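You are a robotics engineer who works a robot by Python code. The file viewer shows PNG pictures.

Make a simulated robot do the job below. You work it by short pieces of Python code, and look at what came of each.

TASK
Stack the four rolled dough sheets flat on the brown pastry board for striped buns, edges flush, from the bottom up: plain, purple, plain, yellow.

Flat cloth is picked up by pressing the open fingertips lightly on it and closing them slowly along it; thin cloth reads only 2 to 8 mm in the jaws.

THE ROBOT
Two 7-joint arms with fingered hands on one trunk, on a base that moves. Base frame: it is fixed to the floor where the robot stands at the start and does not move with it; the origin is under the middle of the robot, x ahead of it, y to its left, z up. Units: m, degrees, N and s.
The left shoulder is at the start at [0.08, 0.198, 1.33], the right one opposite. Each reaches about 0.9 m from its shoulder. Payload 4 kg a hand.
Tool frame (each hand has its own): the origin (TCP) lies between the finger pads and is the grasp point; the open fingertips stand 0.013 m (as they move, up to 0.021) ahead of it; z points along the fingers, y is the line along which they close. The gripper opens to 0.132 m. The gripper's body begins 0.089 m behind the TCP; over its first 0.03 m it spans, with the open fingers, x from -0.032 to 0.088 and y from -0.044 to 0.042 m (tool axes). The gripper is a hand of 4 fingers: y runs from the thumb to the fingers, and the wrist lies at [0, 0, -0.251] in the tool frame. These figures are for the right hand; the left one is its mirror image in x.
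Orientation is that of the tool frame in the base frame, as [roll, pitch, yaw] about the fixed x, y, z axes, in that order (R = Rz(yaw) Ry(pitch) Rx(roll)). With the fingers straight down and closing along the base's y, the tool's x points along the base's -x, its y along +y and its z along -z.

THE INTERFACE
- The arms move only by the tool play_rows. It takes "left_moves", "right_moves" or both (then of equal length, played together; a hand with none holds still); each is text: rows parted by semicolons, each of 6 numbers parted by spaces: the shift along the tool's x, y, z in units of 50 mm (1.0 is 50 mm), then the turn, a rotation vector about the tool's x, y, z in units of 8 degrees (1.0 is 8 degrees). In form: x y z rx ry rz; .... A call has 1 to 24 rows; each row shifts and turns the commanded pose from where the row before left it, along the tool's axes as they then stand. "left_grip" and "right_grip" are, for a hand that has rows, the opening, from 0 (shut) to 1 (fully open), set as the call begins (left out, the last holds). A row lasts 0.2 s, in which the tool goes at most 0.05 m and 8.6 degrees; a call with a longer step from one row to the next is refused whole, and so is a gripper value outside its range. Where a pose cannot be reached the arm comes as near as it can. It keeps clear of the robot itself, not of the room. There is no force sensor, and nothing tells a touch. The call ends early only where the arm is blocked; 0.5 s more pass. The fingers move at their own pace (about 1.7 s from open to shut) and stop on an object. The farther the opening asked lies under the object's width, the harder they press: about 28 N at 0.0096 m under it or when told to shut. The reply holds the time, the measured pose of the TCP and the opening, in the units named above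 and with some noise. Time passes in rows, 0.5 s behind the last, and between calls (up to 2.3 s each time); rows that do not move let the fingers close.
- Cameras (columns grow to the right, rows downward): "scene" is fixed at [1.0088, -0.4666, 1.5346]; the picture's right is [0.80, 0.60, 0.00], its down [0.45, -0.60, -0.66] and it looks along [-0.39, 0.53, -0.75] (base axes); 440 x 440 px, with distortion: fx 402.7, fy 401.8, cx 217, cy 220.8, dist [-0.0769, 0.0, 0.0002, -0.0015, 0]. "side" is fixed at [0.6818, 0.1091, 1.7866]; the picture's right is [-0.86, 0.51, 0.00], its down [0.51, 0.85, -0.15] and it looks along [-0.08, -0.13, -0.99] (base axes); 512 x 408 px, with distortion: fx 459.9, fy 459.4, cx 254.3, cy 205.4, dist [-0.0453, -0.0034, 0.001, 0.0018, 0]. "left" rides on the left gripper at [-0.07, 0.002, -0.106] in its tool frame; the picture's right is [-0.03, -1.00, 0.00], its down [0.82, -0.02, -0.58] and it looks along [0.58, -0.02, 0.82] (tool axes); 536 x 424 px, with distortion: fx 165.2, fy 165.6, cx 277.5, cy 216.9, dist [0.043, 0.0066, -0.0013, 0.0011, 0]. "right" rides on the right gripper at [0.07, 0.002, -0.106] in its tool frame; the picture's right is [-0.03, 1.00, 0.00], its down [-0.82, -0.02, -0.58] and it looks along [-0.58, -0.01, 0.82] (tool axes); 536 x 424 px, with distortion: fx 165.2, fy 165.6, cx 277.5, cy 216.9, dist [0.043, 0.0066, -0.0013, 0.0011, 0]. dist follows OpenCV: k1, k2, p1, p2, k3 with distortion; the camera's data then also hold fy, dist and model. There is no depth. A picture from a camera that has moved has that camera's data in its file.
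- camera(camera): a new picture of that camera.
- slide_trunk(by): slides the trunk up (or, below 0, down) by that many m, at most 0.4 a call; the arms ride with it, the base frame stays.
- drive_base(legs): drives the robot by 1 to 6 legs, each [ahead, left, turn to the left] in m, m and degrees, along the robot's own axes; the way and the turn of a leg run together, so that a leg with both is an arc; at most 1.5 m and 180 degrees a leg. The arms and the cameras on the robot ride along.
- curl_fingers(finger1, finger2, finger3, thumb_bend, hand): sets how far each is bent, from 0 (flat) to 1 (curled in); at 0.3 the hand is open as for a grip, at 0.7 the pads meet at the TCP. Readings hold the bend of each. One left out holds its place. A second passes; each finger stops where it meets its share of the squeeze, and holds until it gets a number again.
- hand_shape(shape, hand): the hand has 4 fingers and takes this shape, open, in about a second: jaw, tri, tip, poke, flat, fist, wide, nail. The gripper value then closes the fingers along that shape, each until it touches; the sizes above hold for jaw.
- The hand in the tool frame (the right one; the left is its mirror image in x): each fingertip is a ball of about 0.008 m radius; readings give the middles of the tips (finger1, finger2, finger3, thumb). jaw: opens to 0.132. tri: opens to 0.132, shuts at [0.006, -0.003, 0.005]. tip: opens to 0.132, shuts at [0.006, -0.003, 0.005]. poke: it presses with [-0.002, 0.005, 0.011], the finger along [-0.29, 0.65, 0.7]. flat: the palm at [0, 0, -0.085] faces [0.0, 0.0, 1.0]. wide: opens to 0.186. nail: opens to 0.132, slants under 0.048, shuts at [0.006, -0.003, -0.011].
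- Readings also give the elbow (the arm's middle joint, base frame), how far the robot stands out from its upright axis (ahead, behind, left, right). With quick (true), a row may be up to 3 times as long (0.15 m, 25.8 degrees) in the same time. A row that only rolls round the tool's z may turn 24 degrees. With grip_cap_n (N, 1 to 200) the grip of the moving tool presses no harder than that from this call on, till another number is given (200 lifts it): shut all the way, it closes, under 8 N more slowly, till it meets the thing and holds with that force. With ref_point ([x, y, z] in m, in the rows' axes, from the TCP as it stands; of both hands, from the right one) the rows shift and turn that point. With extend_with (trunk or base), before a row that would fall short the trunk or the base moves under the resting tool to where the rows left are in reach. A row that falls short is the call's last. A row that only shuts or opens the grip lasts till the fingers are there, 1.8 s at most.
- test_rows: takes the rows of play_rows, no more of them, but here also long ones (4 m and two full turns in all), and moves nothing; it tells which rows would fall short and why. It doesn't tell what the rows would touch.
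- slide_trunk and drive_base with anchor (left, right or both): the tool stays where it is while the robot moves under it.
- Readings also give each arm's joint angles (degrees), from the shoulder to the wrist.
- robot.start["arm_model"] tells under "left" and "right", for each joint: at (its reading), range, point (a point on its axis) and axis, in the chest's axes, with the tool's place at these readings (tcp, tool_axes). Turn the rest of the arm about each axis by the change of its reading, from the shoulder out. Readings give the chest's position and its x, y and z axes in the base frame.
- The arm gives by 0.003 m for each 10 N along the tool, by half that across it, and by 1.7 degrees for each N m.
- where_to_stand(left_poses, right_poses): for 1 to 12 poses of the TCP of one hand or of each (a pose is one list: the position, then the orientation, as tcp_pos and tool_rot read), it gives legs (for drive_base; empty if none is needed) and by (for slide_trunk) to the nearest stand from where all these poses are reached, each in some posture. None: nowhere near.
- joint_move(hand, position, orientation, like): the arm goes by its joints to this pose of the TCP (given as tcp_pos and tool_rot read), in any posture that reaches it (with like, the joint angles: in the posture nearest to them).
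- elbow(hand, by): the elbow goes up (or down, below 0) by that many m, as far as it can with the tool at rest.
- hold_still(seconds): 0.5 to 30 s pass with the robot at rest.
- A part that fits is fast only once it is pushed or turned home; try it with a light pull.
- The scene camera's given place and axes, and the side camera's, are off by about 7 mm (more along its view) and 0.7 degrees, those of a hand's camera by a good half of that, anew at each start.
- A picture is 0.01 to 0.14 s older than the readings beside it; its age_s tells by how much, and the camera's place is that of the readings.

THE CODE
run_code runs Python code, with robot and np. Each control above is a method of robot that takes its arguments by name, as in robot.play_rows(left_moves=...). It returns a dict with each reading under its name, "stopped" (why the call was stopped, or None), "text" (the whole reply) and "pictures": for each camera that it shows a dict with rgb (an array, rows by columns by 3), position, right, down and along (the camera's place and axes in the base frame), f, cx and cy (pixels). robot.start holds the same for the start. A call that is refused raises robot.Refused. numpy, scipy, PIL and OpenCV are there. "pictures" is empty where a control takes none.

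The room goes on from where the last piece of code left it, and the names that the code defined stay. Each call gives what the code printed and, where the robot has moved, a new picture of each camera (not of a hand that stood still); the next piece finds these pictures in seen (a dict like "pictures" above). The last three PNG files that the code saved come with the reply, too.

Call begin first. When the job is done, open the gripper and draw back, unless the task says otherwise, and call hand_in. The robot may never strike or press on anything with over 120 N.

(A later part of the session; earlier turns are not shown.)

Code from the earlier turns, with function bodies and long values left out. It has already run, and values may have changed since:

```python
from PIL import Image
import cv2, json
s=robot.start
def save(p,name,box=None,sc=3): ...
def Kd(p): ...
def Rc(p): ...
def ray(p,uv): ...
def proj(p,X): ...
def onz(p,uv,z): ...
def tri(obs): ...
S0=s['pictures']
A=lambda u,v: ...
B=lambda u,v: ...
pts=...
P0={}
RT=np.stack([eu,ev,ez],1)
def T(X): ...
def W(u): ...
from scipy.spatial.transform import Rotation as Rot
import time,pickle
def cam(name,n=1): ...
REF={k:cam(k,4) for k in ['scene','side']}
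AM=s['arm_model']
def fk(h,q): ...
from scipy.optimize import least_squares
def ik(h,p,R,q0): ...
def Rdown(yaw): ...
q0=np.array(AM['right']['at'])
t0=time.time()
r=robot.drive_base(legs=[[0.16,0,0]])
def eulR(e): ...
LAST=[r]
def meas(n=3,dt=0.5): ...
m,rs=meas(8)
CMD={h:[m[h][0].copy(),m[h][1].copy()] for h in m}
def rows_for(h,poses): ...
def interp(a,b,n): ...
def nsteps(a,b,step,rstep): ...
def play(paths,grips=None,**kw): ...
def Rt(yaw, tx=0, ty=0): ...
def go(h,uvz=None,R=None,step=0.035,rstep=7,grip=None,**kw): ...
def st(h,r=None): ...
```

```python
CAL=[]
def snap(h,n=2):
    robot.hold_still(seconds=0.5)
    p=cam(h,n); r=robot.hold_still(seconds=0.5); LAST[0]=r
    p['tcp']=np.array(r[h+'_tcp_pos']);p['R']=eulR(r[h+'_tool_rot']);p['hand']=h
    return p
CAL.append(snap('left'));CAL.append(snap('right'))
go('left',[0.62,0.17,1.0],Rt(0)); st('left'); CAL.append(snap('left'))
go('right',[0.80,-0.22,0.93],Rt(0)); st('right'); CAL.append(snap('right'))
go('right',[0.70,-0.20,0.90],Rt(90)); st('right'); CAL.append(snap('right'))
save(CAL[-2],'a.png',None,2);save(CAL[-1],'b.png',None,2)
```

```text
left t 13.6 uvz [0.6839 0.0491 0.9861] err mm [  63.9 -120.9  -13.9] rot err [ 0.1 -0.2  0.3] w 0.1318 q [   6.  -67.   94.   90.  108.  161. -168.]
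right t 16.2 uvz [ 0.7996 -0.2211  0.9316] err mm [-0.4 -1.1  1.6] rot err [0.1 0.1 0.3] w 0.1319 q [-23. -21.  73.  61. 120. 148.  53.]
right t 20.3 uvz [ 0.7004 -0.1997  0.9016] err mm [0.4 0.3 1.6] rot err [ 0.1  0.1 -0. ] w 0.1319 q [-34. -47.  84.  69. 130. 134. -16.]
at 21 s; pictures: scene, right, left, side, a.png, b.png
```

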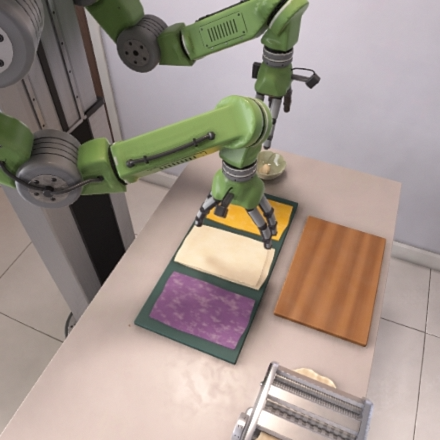

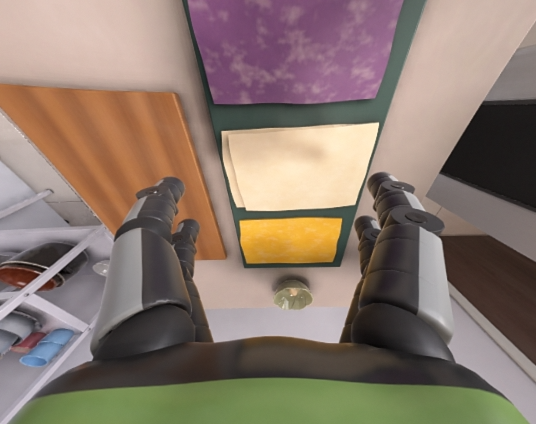

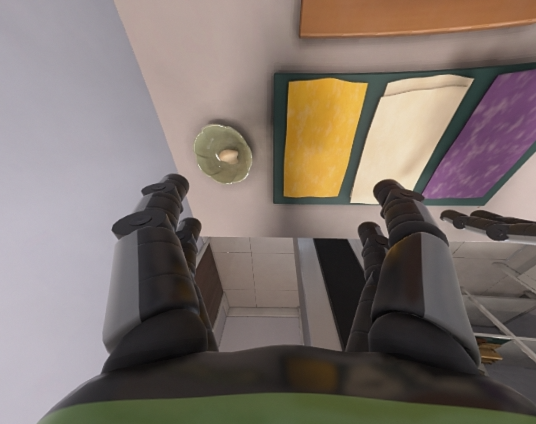

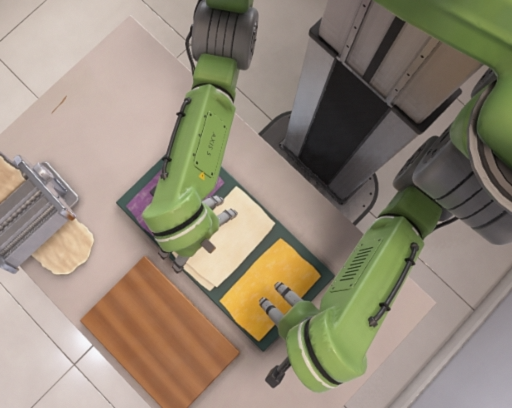

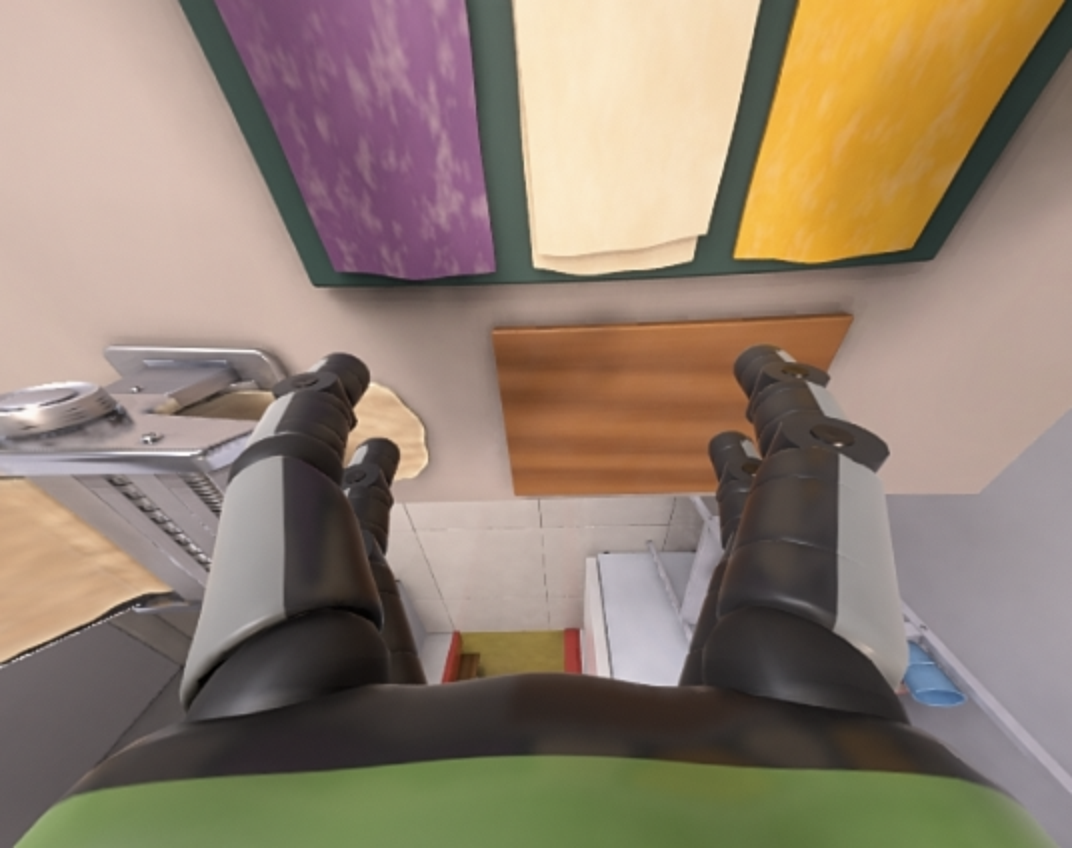

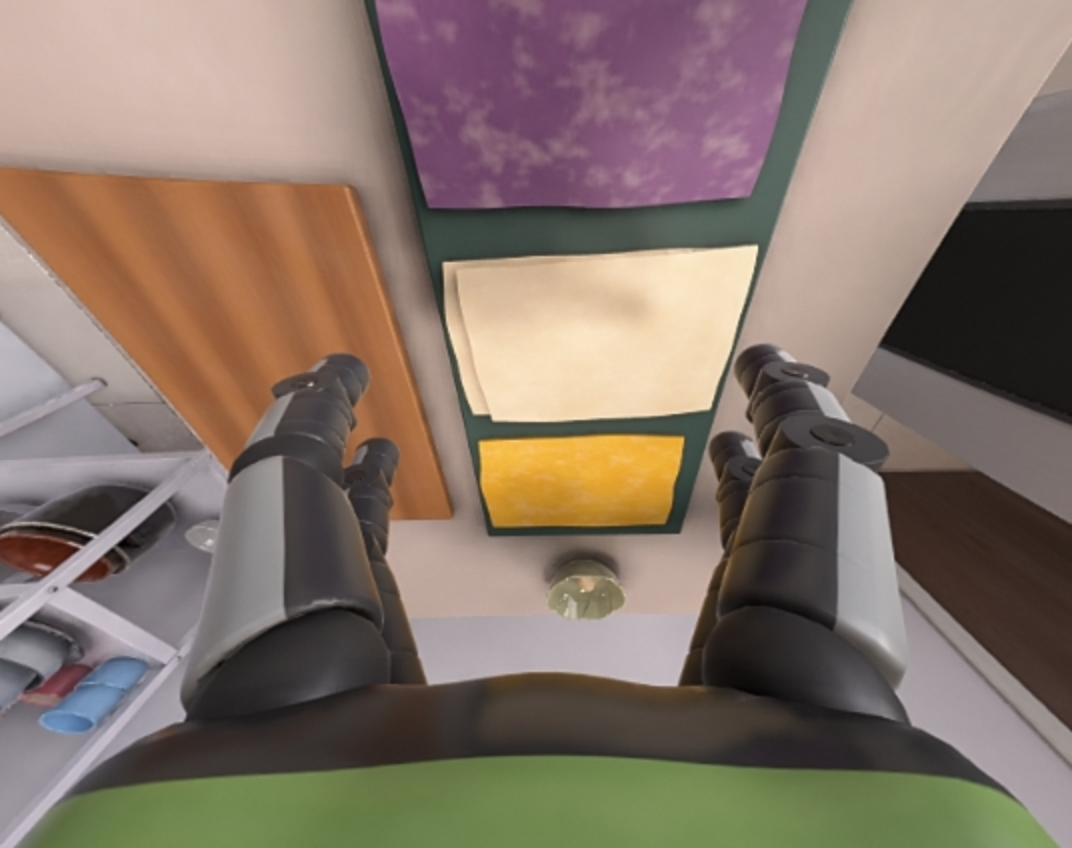

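```python
for uv in [(200,165),(222,215),(185,135)]: print(T(onz(S0['left'],uv,0)))
print(robot.test_rows(left_moves='0 2 0 0 0 0')['text'])
def jm(h,uvz,R,like=None):
    e=Rot.from_matrix(R).as_euler('xyz',degrees=True)
    a=dict(hand=h,position=[float(x) for x in W(uvz)],orientation=[float(x) for x in e])
    if like is not None: a['like']=[float(x) for x in like]
    r=robot.joint_move(**a);LAST[0]=r;CMD[h]=[W(uvz),R.copy()]; st(h); return r
def chest(r=None):
    r=r or LAST[0]; return np.array(r['chest position']),np.array(r['chest axes']).T
def ikw(h,uvz,R,q0=None):
    c,Rc_=chest(); q0=np.array(LAST[0][h+'_joint angles']) if q0 is None else np.array(q0,float)
    return ik(h,Rc_.T@(W(uvz)-c),Rc_.T@R,q0)
print(ikw('left',[0.72,0.2,0.98],Rt(180),[30,-50,85,85,110,160,30]))
print(ikw('left',[0.72,0.2,0.98],Rt(-90),[30,-50,85,85,110,160,30]))
print(LAST[0]['text'])
```

```text
[0.2181 0.6364 0.    ]
[-0.181   0.6631  0.    ]
[0.395  0.6335 0.    ]
left hand would fall short: row 1 (row 1: the arm would meet the robot's body; short by 0.1 m and 0.0 degrees; the last pose is in reach with the trunk moved by 0.1 m; with extend_with the robot looks for a place from which the rows are in reach)
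left fingertips at the last pose, as now bent (base frame): [[0.625, 0.391, 0.981], [0.59, 0.382, 0.981], [0.626, 0.238, 0.981], [0.661, 0.247, 0.981]]
(array([ 32.3949, -42.6573,  93.    ,  65.7743, 112.1388, 156.9878,  -9.9145]), np.float64(0.000266562514529633))
(array([ 32.4069, -40.5991,  89.6466,  68.545 , 107.564 , 162.    ,  75.4983]), np.float64(0.00015769941395993975))
t: 21.3
left_tcp_pos: [0.6498, 0.2186, 0.9867]
left_tool_rot: [180.0, 0.0, -165.9]
left_grip_width: 0.1318
left_shape: jaw
left_bend: [0.3, 0.3, 0.3, 0.3]
left_fingertips: [[-0.0182, 0.0734, 0.0052], [0.0172, 0.0742, 0.0049], [0.0179, -0.074, 0.005], [-0.0181, -0.0736, 0.0052]]
left_joint angles: [5.6, -65.6, 92.2, 90.6, 109.0, 160.4, -166.6]
left_elbow: [0.3826, 0.1177, 1.1295]
right_tcp_pos: [0.7284, -0.0181, 0.9014]
right_tool_rot: [-179.9, -0.1, -75.7]
right_grip_width: 0.1319
right_shape: jaw
right_bend: [0.3, 0.3, 0.3, 0.3]
right_fingertips: [[0.0181, 0.074, 0.0049], [-0.0174, 0.0743, 0.0054], [-0.0179, -0.0739, 0.005], [0.0181, -0.0738, 0.0048]]
right_joint angles: [-33.5, -46.9, 83.5, 69.0, 130.4, 133.8, -16.4]
right_elbow: [0.5207, -0.2414, 1.1043]
trunk travel left (down, up): [-0.74, 0.1]
robot x, y, heading: [0.3913, -0.0755, 13.9]
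stands out: [0.423, 0.275, 0.305, 0.346]
chest position: [0.393, -0.0753, 1.3323]
chest axes: [[0.9696, 0.2446, -0.0007], [-0.2446, 0.9696, -0.0003], [0.0006, 0.0004, 1.0]]
at 21 s; pictures: scene, side
```

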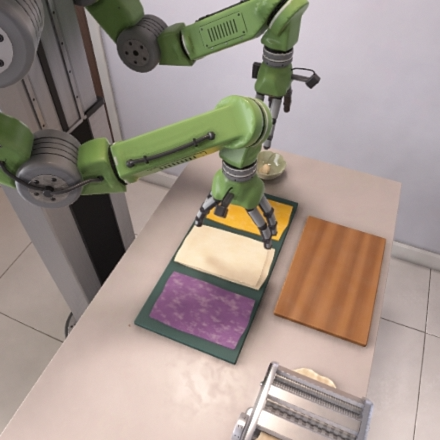

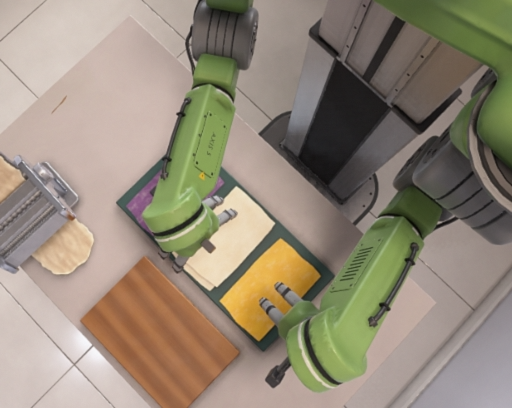

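```python
q,e=ikw('left',[0.82,0.2,0.97],Rt(90),[25,-25,75,65,120,150,-100]);print(q,e)
r=jm('left',[0.82,0.2,0.97],Rt(90),like=q)
CAL.append(snap('left'))
_play=play
def play(paths,grips=None,tol=0.006,**kw):
    n=len(next(iter(paths.values())))
    for i in range(0,n,24):
        r=_play({h:p[i:i+24] for h,p in paths.items()},grips if i==0 else None,**kw)
        for h in paths:
            e=np.linalg.norm(np.array(r[h+'_tcp_pos'])-CMD[h][0])
            if e>tol or 'short' in r['text']:
                print('SHORT?',h,e,r['text'][:400]); raise RuntimeError('short')
    return r
go('right',[0.66,-0.12,0.86],Rt(90)); st('right'); CAL.append(snap('right'))
go('right',[0.74,-0.22,0.90],Rt(180)); st('right'); CAL.append(snap('right'))
save(CAL[-2],'a.png',None,2);save(CAL[-1],'b.png',None,2)
```

```text
[ 25.0667 -13.3817  75.029   54.1681 112.9411 156.0846 -91.7833] 8.02470874445162e-05
left t 24.1 uvz [0.8209 0.1999 0.9702] err mm [ 0.9 -0.1  0.2] rot err [ 0.  -0.2  0.1] w 0.1318 q [ 25. -14.  74.  56. 113. 156. -92.]
right t 26.7 uvz [ 0.6602 -0.1214  0.8608] err mm [ 0.2 -1.4  0.8] rot err [0.1 0.1 0.2] w 0.1319 q [-49. -36.  70.  69. 133. 130.   2.]
right t 30.9 uvz [ 0.7407 -0.22    0.9024] err mm [0.7 0.  2.4] rot err [-0.1 -0.2 -0.1] w 0.1319 q [ -27.  -43.   89.   60.  130.  134. -113.]
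at 32 s; pictures: scene, right, left, side, a.png, b.png
```

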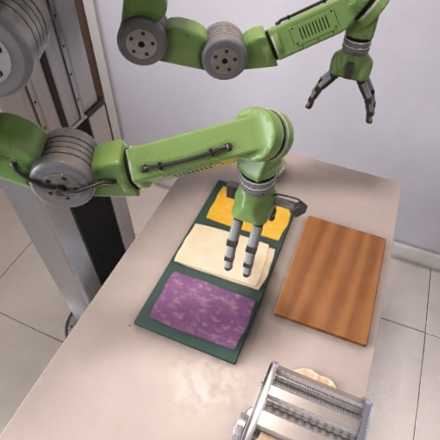

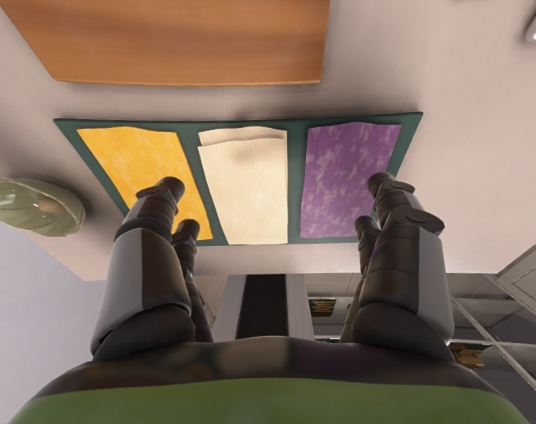

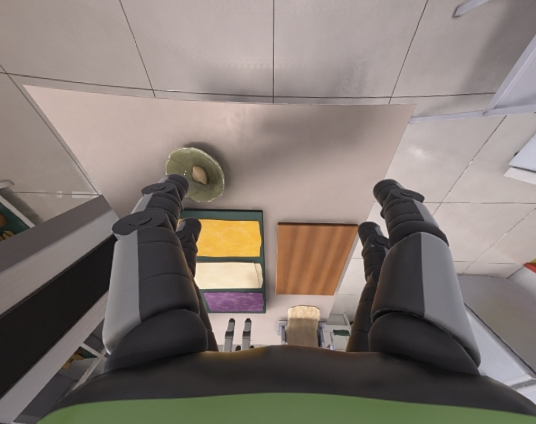

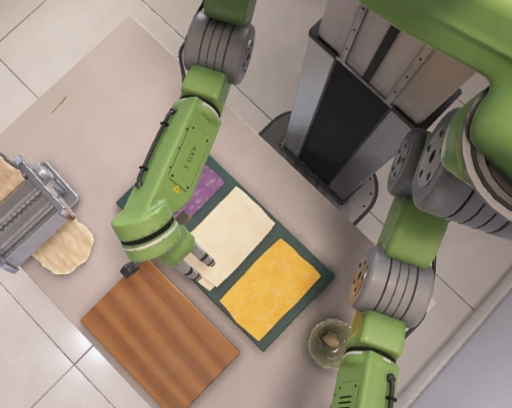

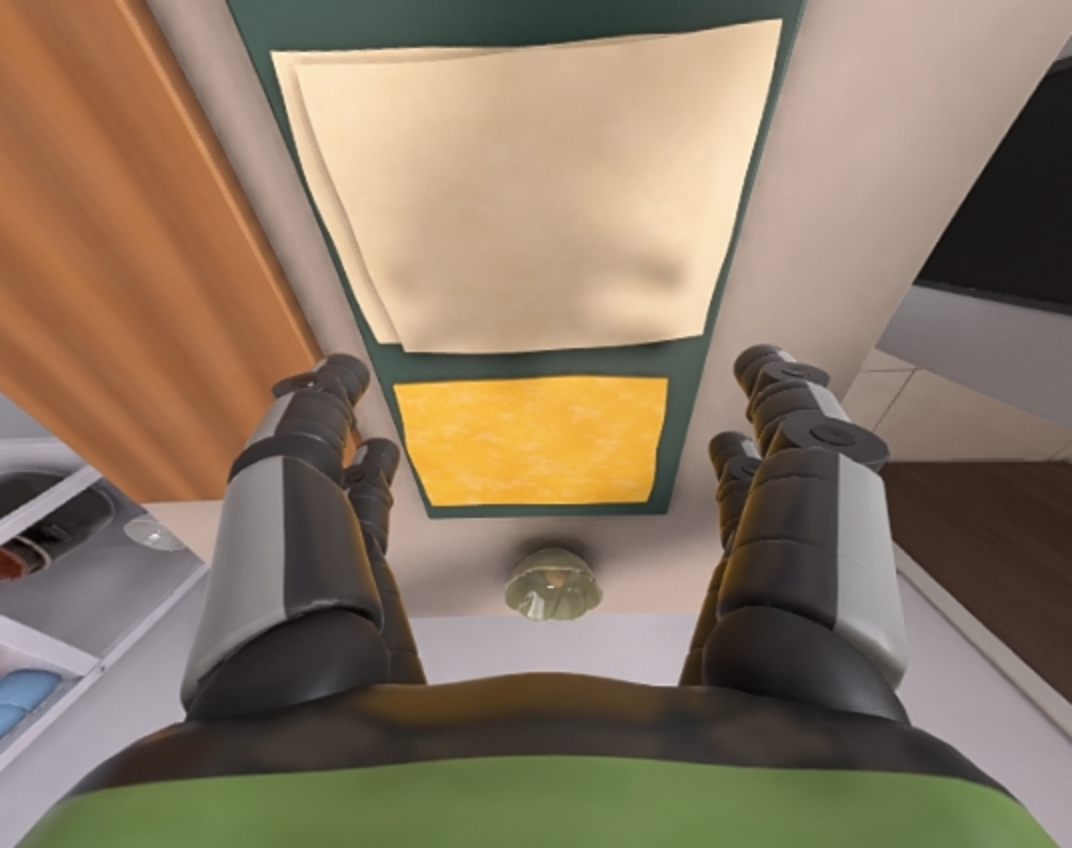

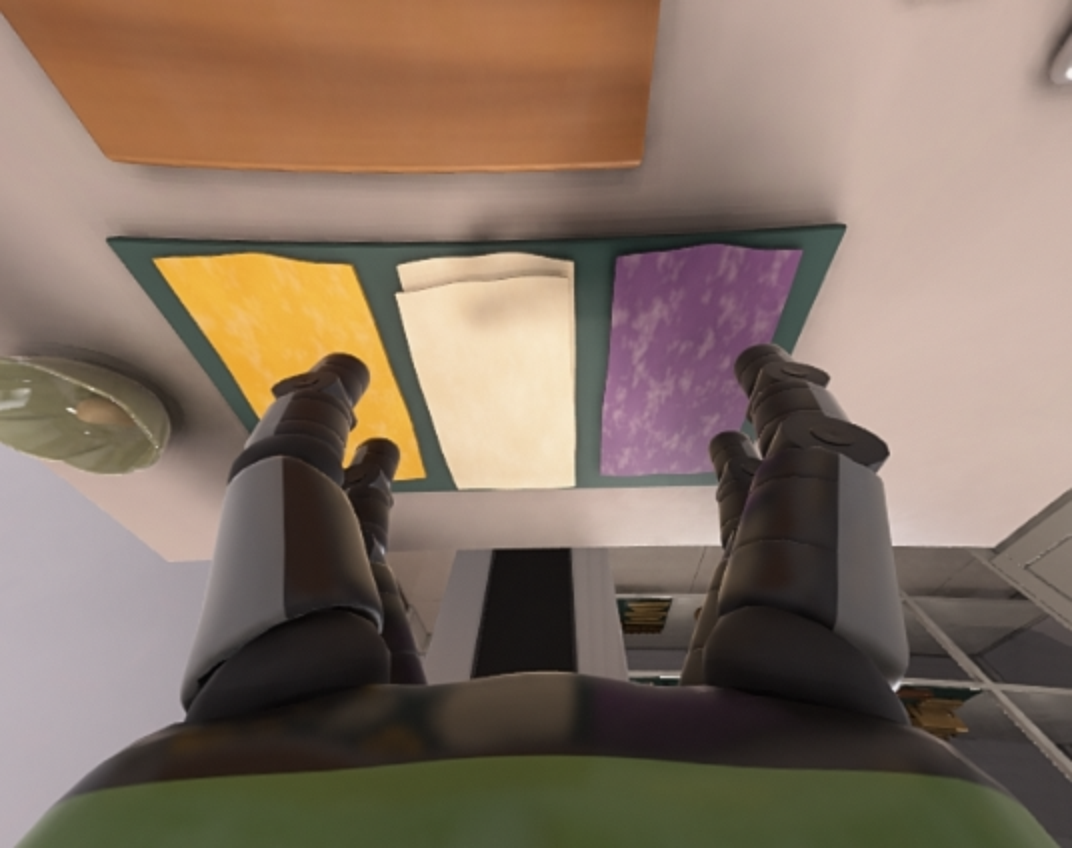

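```python
man={3:(2,dict(trayFR=(314,286),trayFL=(932,260),purFR=(337,271),purFL=(495,272),p2FR=(534,266),p2FL=(694,261),plFL=(708,234),yeFR=(734,259),yeFL=(913,249),bNR=(493,329),bNL=(853,315),bFR=(514,495))),
4:(2,dict(purFL=(428,208),purNL=(750,197),p2FR=(443,262),plNR=(757,245),plNL=(711,409),plFL=(493,420),p2FL=(473,414),yeFR=(479,439),yeNR=(684,436),yeFL=(493,527),yeNL=(666,524),trayFL=(488,535),trayNL=(680,533),bNR=(349,185),bNL=(452,518))),
6:(2,dict(p2FR=(271,52),plFR=(295,66),plNR=(782,19),plNL=(703,335),plFL=(405,351),p2FL=(379,343),yeFR=(394,384),yeNR=(668,378),yeFL=(431,505),yeNL=(648,501),trayFL=(429,518),trayNL=(668,514))),
7:(2,dict(trayFL=(107,239),trayFR=(845,225),yeFL=(153,258),yeFR=(353,265),p2FL=(397,266),p2FR=(574,262),plFL=(396,293),plFR=(569,277),purFL=(616,256),purFR=(803,250),plNL=(457,488),plNR=(576,486),purNL=(600,474),yeNR=(426,478),bNL=(108,157),bNR=(642,162))),
1:(1,dict(trayNR=(211,3),trayFR=(242,182),purNR=(234,33),purNL=(327,27),purFR=(250,178),purFL=(312,177),p2FR=(328,175),yeFR=(404,172),yeFL=(474,168),trayFL=(482,172),bNR=(302,195),bFR=(300,257),bNL=(449,191))),
0:(1,dict(trayFL=(242,96),trayNL=(252,214),yeFL=(256,103),yeFR=(331,106),yeNL=(261,208),yeNR=(313,208),plNL=(326,214),p2FL=(349,106),p2FR=(426,104),trayNR=(452,217),bNL=(263,64),bNR=(481,57))),
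2:(1,dict(trayFL=(274,73),trayNL=(274,203),yeFL=(289,81),yeFR=(368,83),yeNL=(284,196),yeNR=(338,197),plNL=(351,203),p2FL=(388,82),p2FR=(473,78),bNL=(301,36))),
5:(1,dict(trayFL=(263,211),yeFL=(259,222),yeFR=(260,257),trayFR=(265,313),bNL=(277,223),bNR=(277,293),bFR=(334,295)))}
OBS=[]
for i,(sc,d) in man.items():
    for k,uv in d.items(): OBS.append((CAL[i],CAL[i]['hand'],k,np.array(uv)/sc-0.5+0.5/sc if sc>1 else np.array(uv,float)-0.3,1.0 if sc>1 else 0.6))
for k,(a,b) in pts.items():
    if k in('tabNL',):continue
    OBS.append((REF['scene'],'scene',k,np.array(a),1.5));OBS.append((REF['side'],'side',k,np.array(b),1.5))
def corr(p,c):
    q=dict(p);R=Rc(p);q['position']=p['position']+R@c[:3];R2=R@Rot.from_rotvec(c[3:]).as_matrix()
    q['right'],q['down'],q['along']=R2.T;return q
cams=['scene','side','left','right']
def BA(OBS):
    names=sorted({o[2] for o in OBS})
    x0=np.r_[np.zeros(24),np.concatenate([P0[k] for k in names])]
    groups={}
    for o in OBS: groups.setdefault(id(o[0]),[]).append(o)
    def f(x):
        res=[];X=x[24:].reshape(-1,3)
        for g in groups.values():
            j=cams.index(g[0][1]);q=corr(g[0][0],x[6*j:6*j+6])
            res.append(((proj(q,X[[names.index(o[2]) for o in g]])-np.array([o[3] for o in g]))*np.array([[o[4]] for o in g])).ravel())
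        pr=np.r_[[.007]*3,[.012]*3,[.007]*3,[.012]*3,[.004]*3,[.007]*3,[.004]*3,[.007]*3]
        return np.r_[np.concatenate(res),x[:24]/pr*0.4]
    o=least_squares(f,x0,loss='soft_l1',f_scale=0.7,x_scale=0.001)
    C={c:o.x[6*j:6*j+6] for j,c in enumerate(cams)};P={k:o.x[24+3*i:27+3*i] for i,k in enumerate(names)}
    for g in groups.values():
        e=np.array([proj(corr(q[0],C[q[1]]),P[q[2]])-q[3] for q in g]);print(g[0][1],len(g),'rms',np.sqrt((e**2).mean()).round(2),'mean',e.mean(0).round(2))
    return C,P
CC,PP=BA(OBS)
for c in CC: print(c,CC[c][:3]*1000,np.degrees(CC[c][3:]))
for k in PP: print(k,T(PP[k]))
```

```text
right 12 rms 0.52 mean [-0.11  0.1 ]
right 15 rms 0.3 mean [-0.04 -0.07]
right 12 rms 0.4 mean [0.31 0.12]
right 16 rms 0.42 mean [-0.12 -0.02]
right 13 rms 0.96 mean [0.13 0.05]
left 12 rms 0.89 mean [-0.63 -0.2 ]
left 10 rms 0.77 mean [ 0.51 -0.1 ]
left 7 rms 1.14 mean [0.4  0.77]
scene 22 rms 0.23 mean [-0.02 -0.  ]
side 22 rms 0.22 mean [ 0. -0.]
scene [ 7.2492 -1.8749 10.2155] [-0.7662 -0.0792 -0.0878]
side [-2.844  -5.1546  8.0533] [0.1889 0.2801 0.4271]
left [ 1.1801 -0.2753 -3.306 ] [ 0.48   -0.5577  0.0115]
right [ 2.2081  1.9541 -1.0597] [ 0.1467 -0.1776  0.0305]
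bFR [ 1.0181 -0.2743  0.7568]
bNL [0.823  0.022  0.7569]
bNR [ 0.8215 -0.2745  0.7546]
crumb [ 0.549  -0.4137  0.7473]
p2FL [ 0.7737 -0.1158  0.7609]
p2FR [ 0.7733 -0.2347  0.7598]
plFL [ 0.7573 -0.1115  0.7646]
plFR [ 0.7648 -0.2308  0.763 ]
plNL [ 0.5678 -0.1161  0.7624]
plNR [ 0.5678 -0.2374  0.7603]
purFL [ 0.7754 -0.2634  0.7604]
purFR [ 0.7731 -0.3838  0.759 ]
purNL [ 0.5799 -0.2623  0.7582]
purNR [ 0.5809 -0.3833  0.759 ]
trayFL [0.7858 0.0576 0.7542]
trayFR [ 0.7836 -0.4061  0.7562]
trayNL [0.5595 0.0584 0.7547]
trayNR [ 0.5577 -0.4069  0.755 ]
yeFL [0.7767 0.035  0.7595]
yeFR [ 0.7744 -0.0863  0.759 ]
yeNL [0.581  0.036  0.7594]
yeNR [ 0.5827 -0.0853  0.7592]
at 32 s; pictures: none, as the robot has not moved
```

```python
go('right',[0.66,-0.18,0.88],Rt(90)); st('right')
def grip(h,g,n=1,**kw):
    return play({h:[tuple(CMD[h])]*n},{h:g},**kw)
TIP=[]
for g in [0.8,0.7,0.6,0.5,0.4,0.3,0.25,0.2,0.15,0.1,0.05,0.0]:
    r=grip('right',g,2); f=np.array(r['right_fingertips']);TIP.append((g,r['right_grip_width'],f))
    print(g,r['t'],r['right_grip_width'],f.ravel(),r['right_bend'])
```

```text
right t 34.8 uvz [ 0.6611 -0.1794  0.8837] err mm [1.1 0.6 3.7] rot err [ 0.2  0.1 -0. ] w 0.1319 q [-41. -43.  68.  85. 124. 142. -15.]
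0.8 36.2 0.1025 [ 0.0184  0.0605  0.0044 -0.0171  0.0599  0.0052 -0.0178 -0.0596  0.0047  0.019  -0.0598  0.0067] [0.38, 0.38, 0.38, 0.39]
0.7 37.3 0.0914 [ 0.0179  0.0532  0.0058 -0.0175  0.0528  0.0056 -0.0182 -0.0532  0.0059  0.0172 -0.0539  0.0047] [0.42, 0.42, 0.42, 0.43]
0.6 38.5 0.0785 [ 0.0183  0.0461  0.005  -0.0174  0.0464  0.0043 -0.0173 -0.0455  0.0054  0.0184 -0.0479  0.0053] [0.47, 0.47, 0.47, 0.46]
0.5 39.7 0.0644 [ 0.018   0.0406  0.0039 -0.0182  0.0405  0.0047 -0.0183 -0.0401  0.0053  0.0181 -0.0402  0.0053] [0.51, 0.51, 0.51, 0.5]
0.4 40.9 0.0527 [ 0.018   0.0334  0.0045 -0.0183  0.0337  0.0058 -0.0182 -0.0342  0.0047  0.0185 -0.0342  0.0052] [0.54, 0.54, 0.54, 0.54]
0.3 42.1 0.0381 [ 0.0177  0.0282  0.0051 -0.0177  0.0283  0.0042 -0.018  -0.026   0.0053  0.0185 -0.0267  0.0062] [0.58, 0.58, 0.58, 0.59]
0.25 42.9 0.0313 [ 0.0183  0.023   0.0046 -0.0175  0.0232  0.0058 -0.0177 -0.0234  0.0058  0.0177 -0.0238  0.0052] [0.61, 0.61, 0.61, 0.6]
0.2 43.9 0.0256 [ 0.0179  0.0199  0.0053 -0.018   0.0195  0.0046 -0.0182 -0.0208  0.0044  0.0185 -0.0209  0.005 ] [0.63, 0.63, 0.62, 0.62]
0.15 44.8 0.0201 [ 0.018   0.0165  0.0046 -0.0178  0.0173  0.0041 -0.0181 -0.0172  0.0048  0.0182 -0.0169  0.0057] [0.65, 0.65, 0.65, 0.64]
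0.1 46.0 0.0129 [ 0.0178  0.0135  0.0054 -0.0181  0.0144  0.0051 -0.0182 -0.0146  0.0058  0.0174 -0.0152  0.0056] [0.67, 0.67, 0.66, 0.66]
0.05 47.3 0.0062 [ 0.0178  0.0101  0.0048 -0.0175  0.0116  0.0053 -0.0177 -0.0107  0.0046  0.0178 -0.0119  0.0045] [0.69, 0.69, 0.69, 0.68]
0.0 48.4 0.0 [ 0.0179  0.0061  0.0046 -0.0181  0.0044  0.0053 -0.0179 -0.0044  0.0034  0.0176 -0.0036  0.0042] [0.71, 0.72, 0.71, 0.7]
at 48 s; pictures: scene, right, side
```

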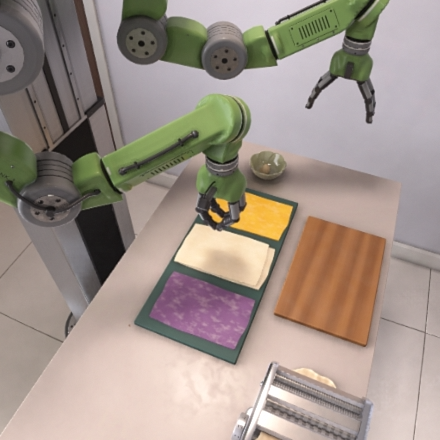

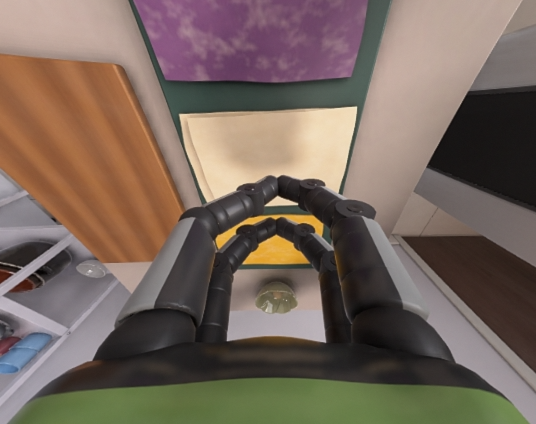

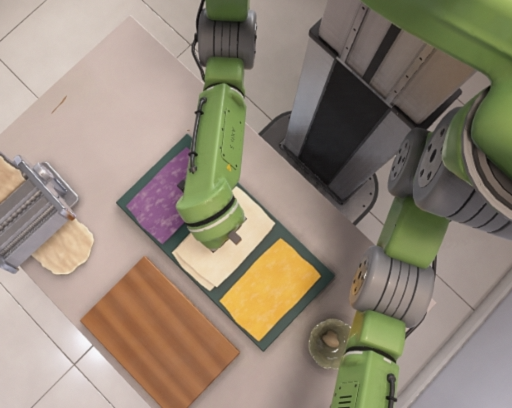

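```python
def cor(p,name=None):
    return corr(p,CC[name or p['hand']])
def rect(q,z,box,res=0.0005):
    # picture as seen from the robot: up = +u, right = -v
    u0,u1,v0,v1=box
    us=np.arange(u1,u0,-res);vs=np.arange(v1,v0,-res)
    U,V=np.meshgrid(us,vs,indexing='ij')
    X=W(np.stack([U.ravel(),V.ravel(),np.full(U.size,z)],1))
    Xc=(X-q['position'])@Rc(q);x=Xc[:,0]/Xc[:,2];y=Xc[:,1]/Xc[:,2];k1,k2,p1,p2,k3=q['dist'];r2=x*x+y*y;d=1+k1*r2+k2*r2*r2
    mx=(q['f']*(x*d+2*p1*x*y+p2*(r2+2*x*x))+q['cx']);my=(q['fy']*(y*d+p1*(r2+2*y*y)+2*p2*x*y)+q['cy'])
    mx[Xc[:,2]<=0]=-100
    return cv2.remap(np.asarray(q['rgb'],np.float32),mx.reshape(U.shape).astype(np.float32),my.reshape(U.shape).astype(np.float32),cv2.INTER_CUBIC)
def ticks(im,box,res=0.0005,step=0.02,polys=()):
    im=np.clip(im,0,255).astype(np.uint8).copy();u0,u1,v0,v1=box
    for u in np.arange(np.ceil(u0/step)*step,u1,step):
        y=int(round((u1-u)/res));cv2.line(im,(0,y),(10,y),(0,0,255),1);cv2.putText(im,'%.2f'%u,(12,y+4),0,0.35,(0,0,255),1)
    for v in np.arange(np.ceil(v0/step)*step,v1,step):
        x=int(round((v1-v)/res));cv2.line(im,(x,0),(x,10),(0,0,255),1);cv2.putText(im,'%.2f'%v,(x-18,22),0,0.33,(0,0,255),1)
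    for pl,c in polys:
        pl=np.array(pl);cv2.polylines(im,[np.round(np.c_[(v1-pl[:,1])/res,(u1-pl[:,0])/res]*16).astype(np.int32)],True,c,1,cv2.LINE_AA,4)
    return im
def sv(im,name): Image.fromarray(np.clip(im,0,255).astype(np.uint8)).save(name)
box=(0.54,0.80,-0.42,0.07)
sv(np.vstack([ticks(rect(cor(CAL[4]),0.76,box,0.0004),box,0.0004),ticks(rect(cor(CAL[6]),0.762,box,0.0004),box,0.0004)]),'a.png')
sv(np.vstack([ticks(rect(cor(CAL[1]),0.76,box,0.0004),box,0.0004),ticks(rect(cor(REF['side'],'side'),0.76,box,0.0004),box,0.0004)]),'b.png')
robot.hold_still(seconds=1);r=robot.hold_still(seconds=1);st('right',r);print(r['chest position'],r['trunk travel left (down, up)'])
```

```text
right t 50.4 uvz [ 0.661  -0.1794  0.8837] err mm [1.  0.6 3.7] rot err [ 0.1 -0.  -0.1] w 0.0 q [-41. -43.  68.  85. 124. 142. -15.]
[0.395, -0.0738, 1.3232] [-0.733, 0.107]
at 50 s; pictures: scene, side, a.png, b.png
```

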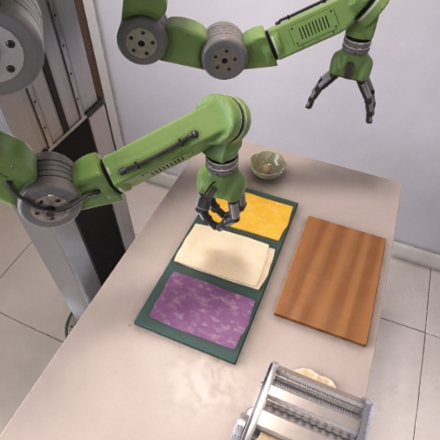

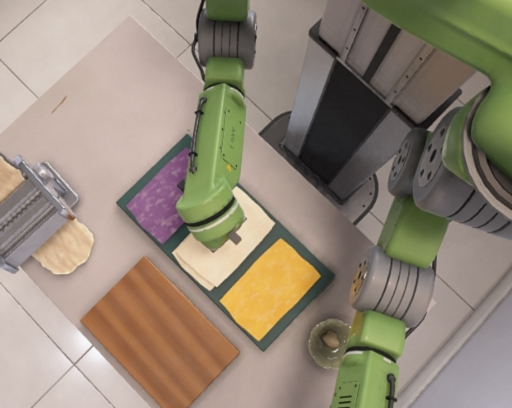

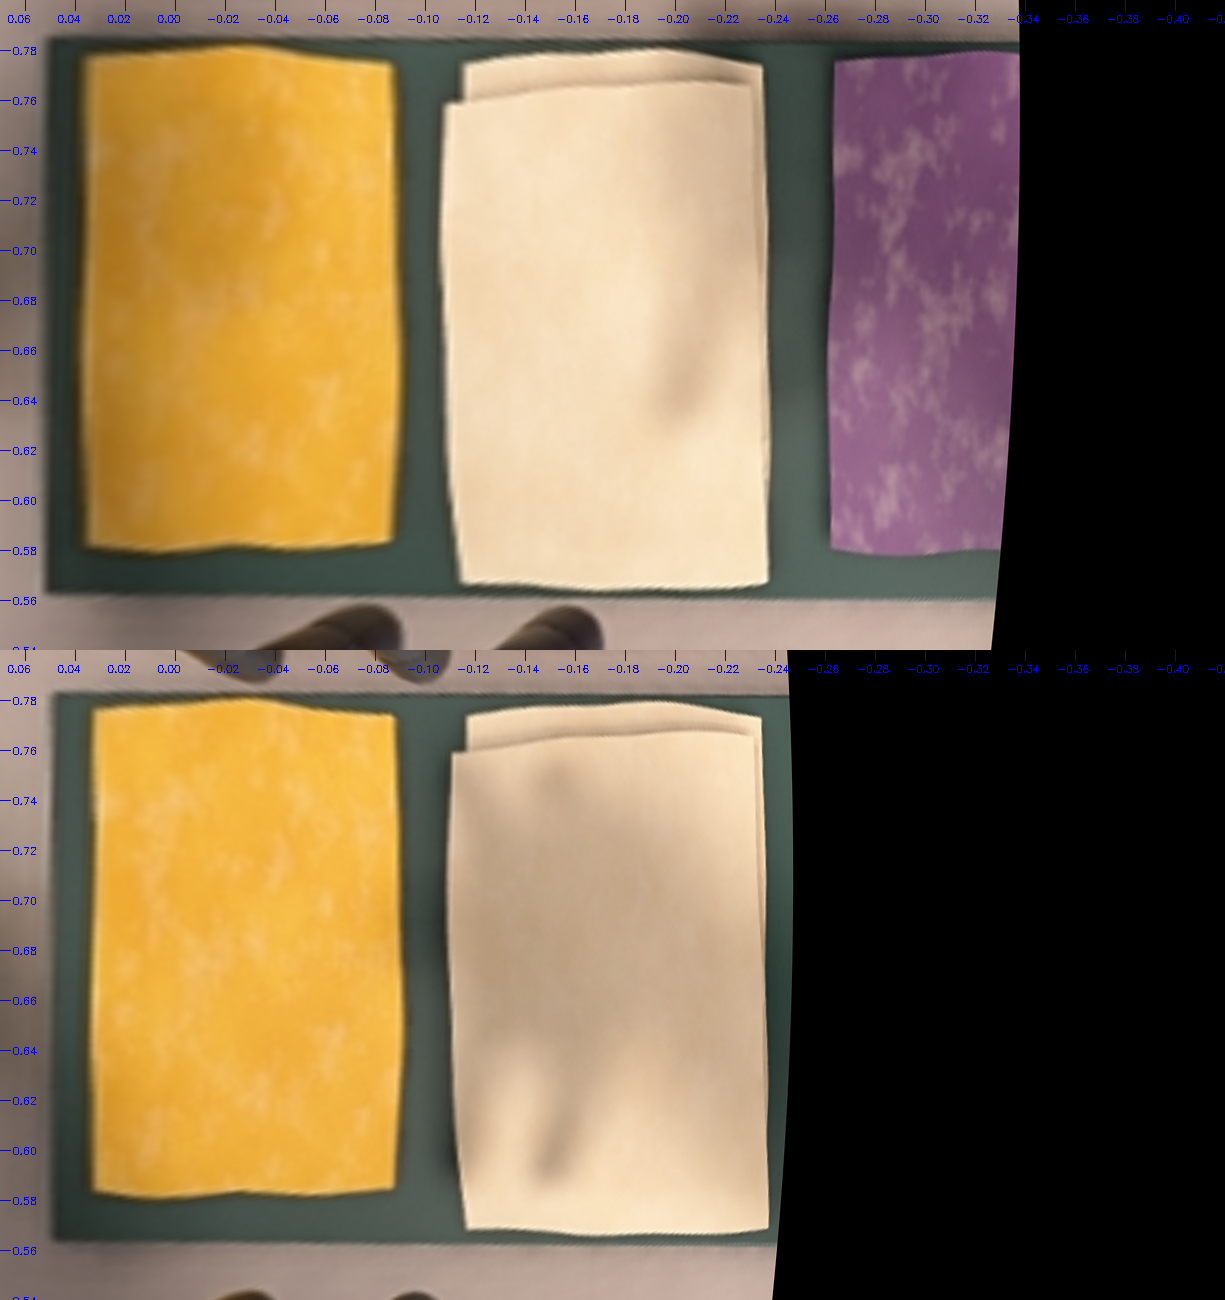

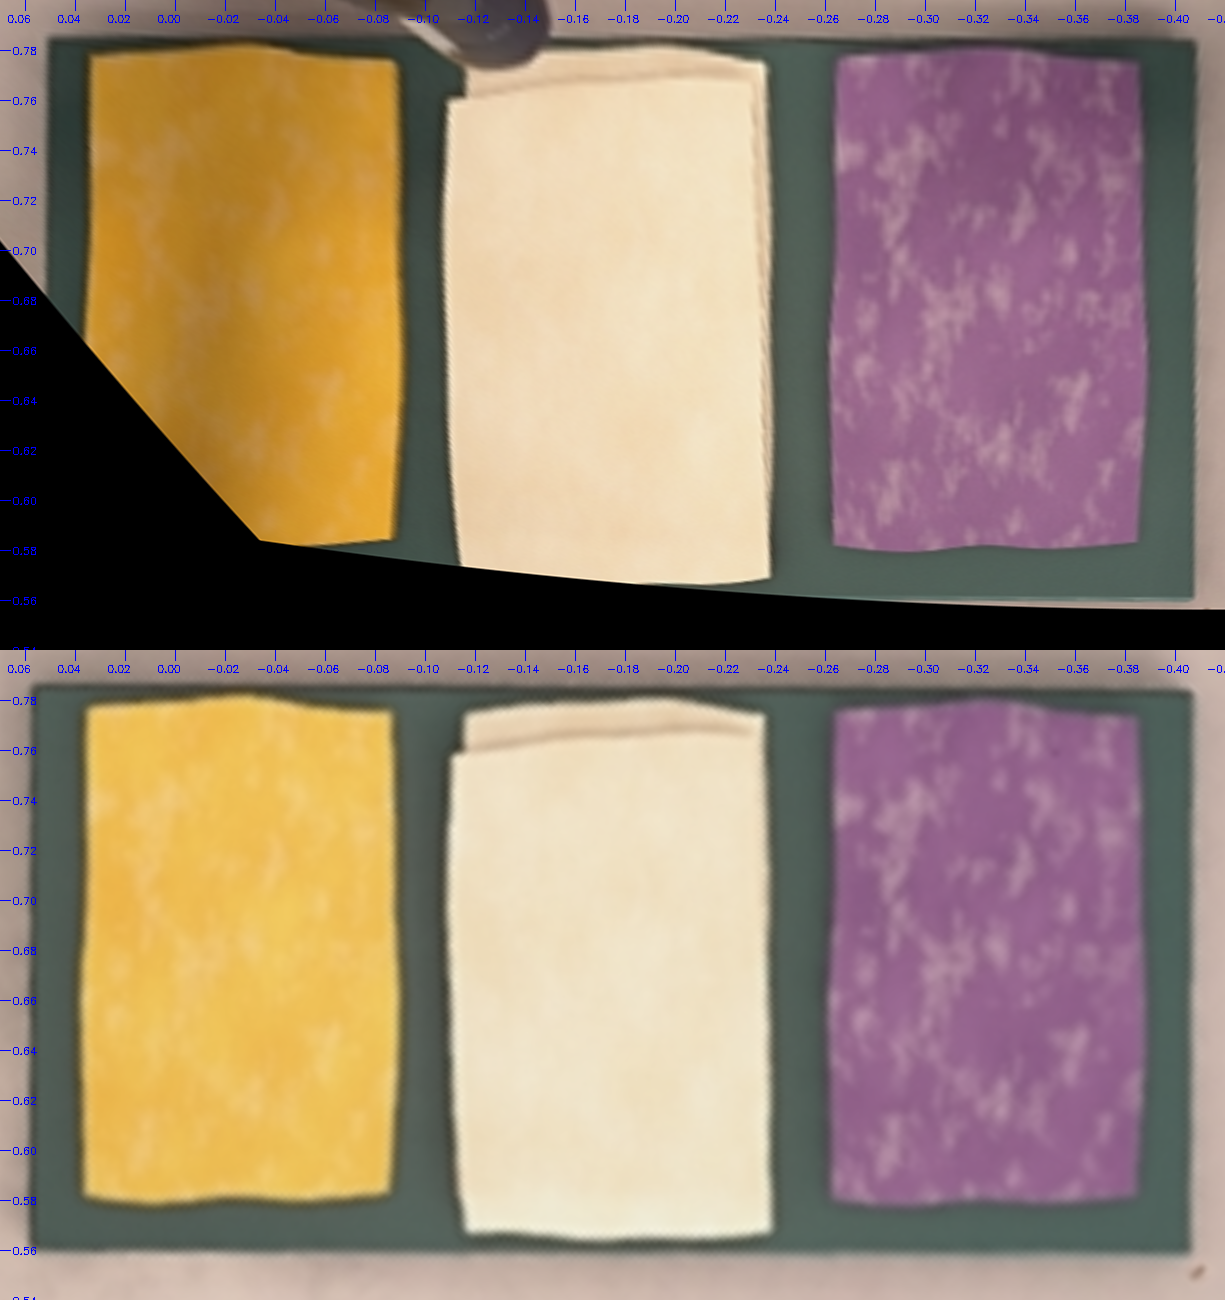

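```python
OFF={'left':np.zeros(3),'right':np.zeros(3)}
def tcp(h,r=None): return T((r or LAST[0])[h+'_tcp_pos'])
def resync(h):
    r=LAST[0]; CMD[h][0]=np.array(r[h+'_tcp_pos'])
def fine(h,uvz,R=None,n=2,**kw):
    for i in range(n):
        resync(h)
        go(h,uvz,R,**kw)
        if np.linalg.norm(tcp(h)-uvz)<0.0006:break
resync('right')
go('right',[0.92,-0.19,0.86],Rt(180),grip=0.3); st('right')
CAL.append(snap('right'))
fine('right',[0.92,-0.19,0.79],step=0.02); st('right')
CAL.append(snap('right'))
def probe(h,zs,thr=0.0012,verbose=True):
    base=None
    for z in zs:
        p=T(CMD[h][0]);p[2]=z
        r=go(h,p,step=0.004)
        f=np.array(r[h+'_fingertips']);e=tcp(h)[2]-z
        if base is None: base=e
        if verbose: print('cmd %.4f meas %.4f d %.1f'%(z,tcp(h)[2],e*1000),'tipz',f[:,2],'tipy',f[:,1],np.round(tcp(h)[:2],4))
        if e-base>thr: break
        base=min(base,e)
probe('right',np.arange(0.778,0.763,-0.001))
```

```text
right t 53.6 uvz [ 0.9191 -0.1901  0.8595] err mm [-0.9 -0.1 -0.5] rot err [0.2 0.1 0.3] w 0.0394 q [ -21.   11.   53.   30.  141.  116. -108.]
right t 56.6 uvz [ 0.9212 -0.1901  0.7902] err mm [ 1.2 -0.1  0.2] rot err [ 0.  -0.1  0.1] w 0.0394 q [ -21.   17.   39.   28.  148.  102. -101.]
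cmd 0.7780 meas 0.7783 d 0.3 tipz [0.0045 0.0052 0.0048 0.0053] tipy [ 0.0266  0.0272 -0.0272 -0.0283] [ 0.921  -0.1901]
cmd 0.7770 meas 0.7774 d 0.4 tipz [0.0045 0.0052 0.0048 0.0053] tipy [ 0.0266  0.0272 -0.0272 -0.0283] [ 0.9211 -0.189 ]
cmd 0.7760 meas 0.7768 d 0.8 tipz [0.0045 0.0052 0.0048 0.0053] tipy [ 0.0266  0.0272 -0.0272 -0.0283] [ 0.9202 -0.189 ]
cmd 0.7750 meas 0.7752 d 0.2 tipz [0.0045 0.0052 0.0048 0.0053] tipy [ 0.0266  0.0272 -0.0272 -0.0283] [ 0.9219 -0.1887]
cmd 0.7740 meas 0.7735 d -0.5 tipz [0.0045 0.0052 0.0048 0.0053] tipy [ 0.0266  0.0272 -0.0272 -0.0283] [ 0.9218 -0.1885]
cmd 0.7730 meas 0.7737 d 0.7 tipz [0.0045 0.0052 0.0048 0.0053] tipy [ 0.0266  0.0272 -0.0272 -0.0283] [ 0.9213 -0.1888]
at 61 s; pictures: scene, right, side
```

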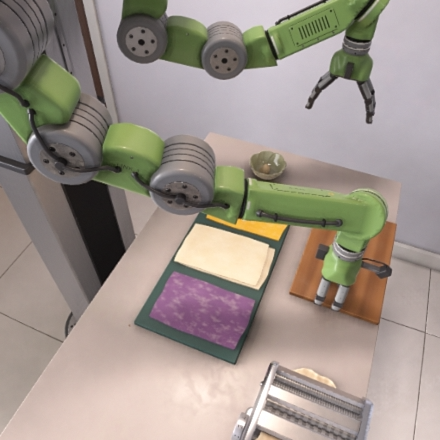

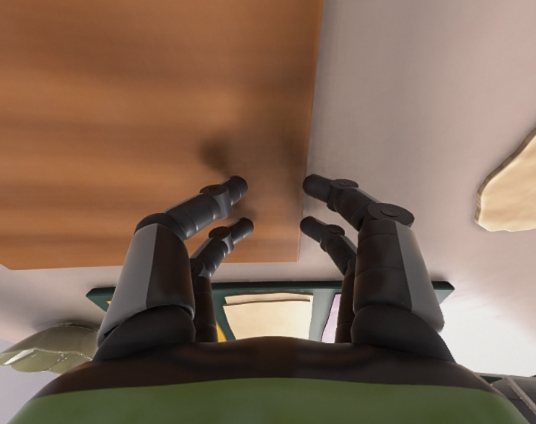

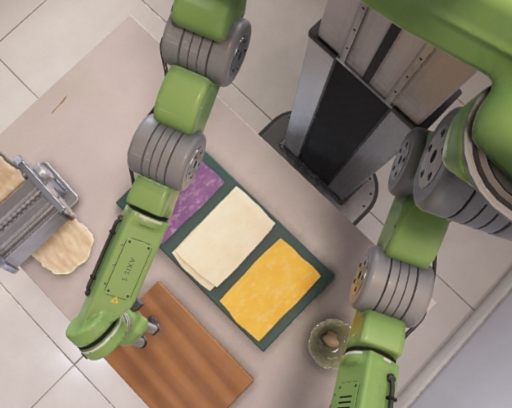

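```python
go('right',[0.92,-0.19,0.88],step=0.02); st('right')
sv(np.hstack([CAL[-2]['rgb'],CAL[-1]['rgb']]),'a.png')
now={k:cam(k,2) for k in ['scene','side']}
box2=(0.52,1.10,-0.45,0.27)
sv(np.hstack([ticks(rect(cor(REF['side'],'side'),0.7565,box2,0.001),box2,0.001,0.05),ticks(rect(cor(now['side'],'side'),0.7565,box2,0.001),box2,0.001,0.05)]),'b.png')
sv(np.hstack([ticks(rect(cor(REF['scene'],'scene'),0.7565,box2,0.001),box2,0.001,0.05),ticks(rect(cor(now['scene'],'scene'),0.7565,box2,0.001),box2,0.001,0.05)]),'c.png')
```

```text
right t 63.1 uvz [ 0.9206 -0.1893  0.8797] err mm [ 0.6  0.7 -0.3] rot err [0.1 0.  0.1] w 0.0394 q [ -21.   12.   55.   30.  139.  120. -110.]
at 63 s; pictures: scene, right, side, a.png, b.png, c.png
```

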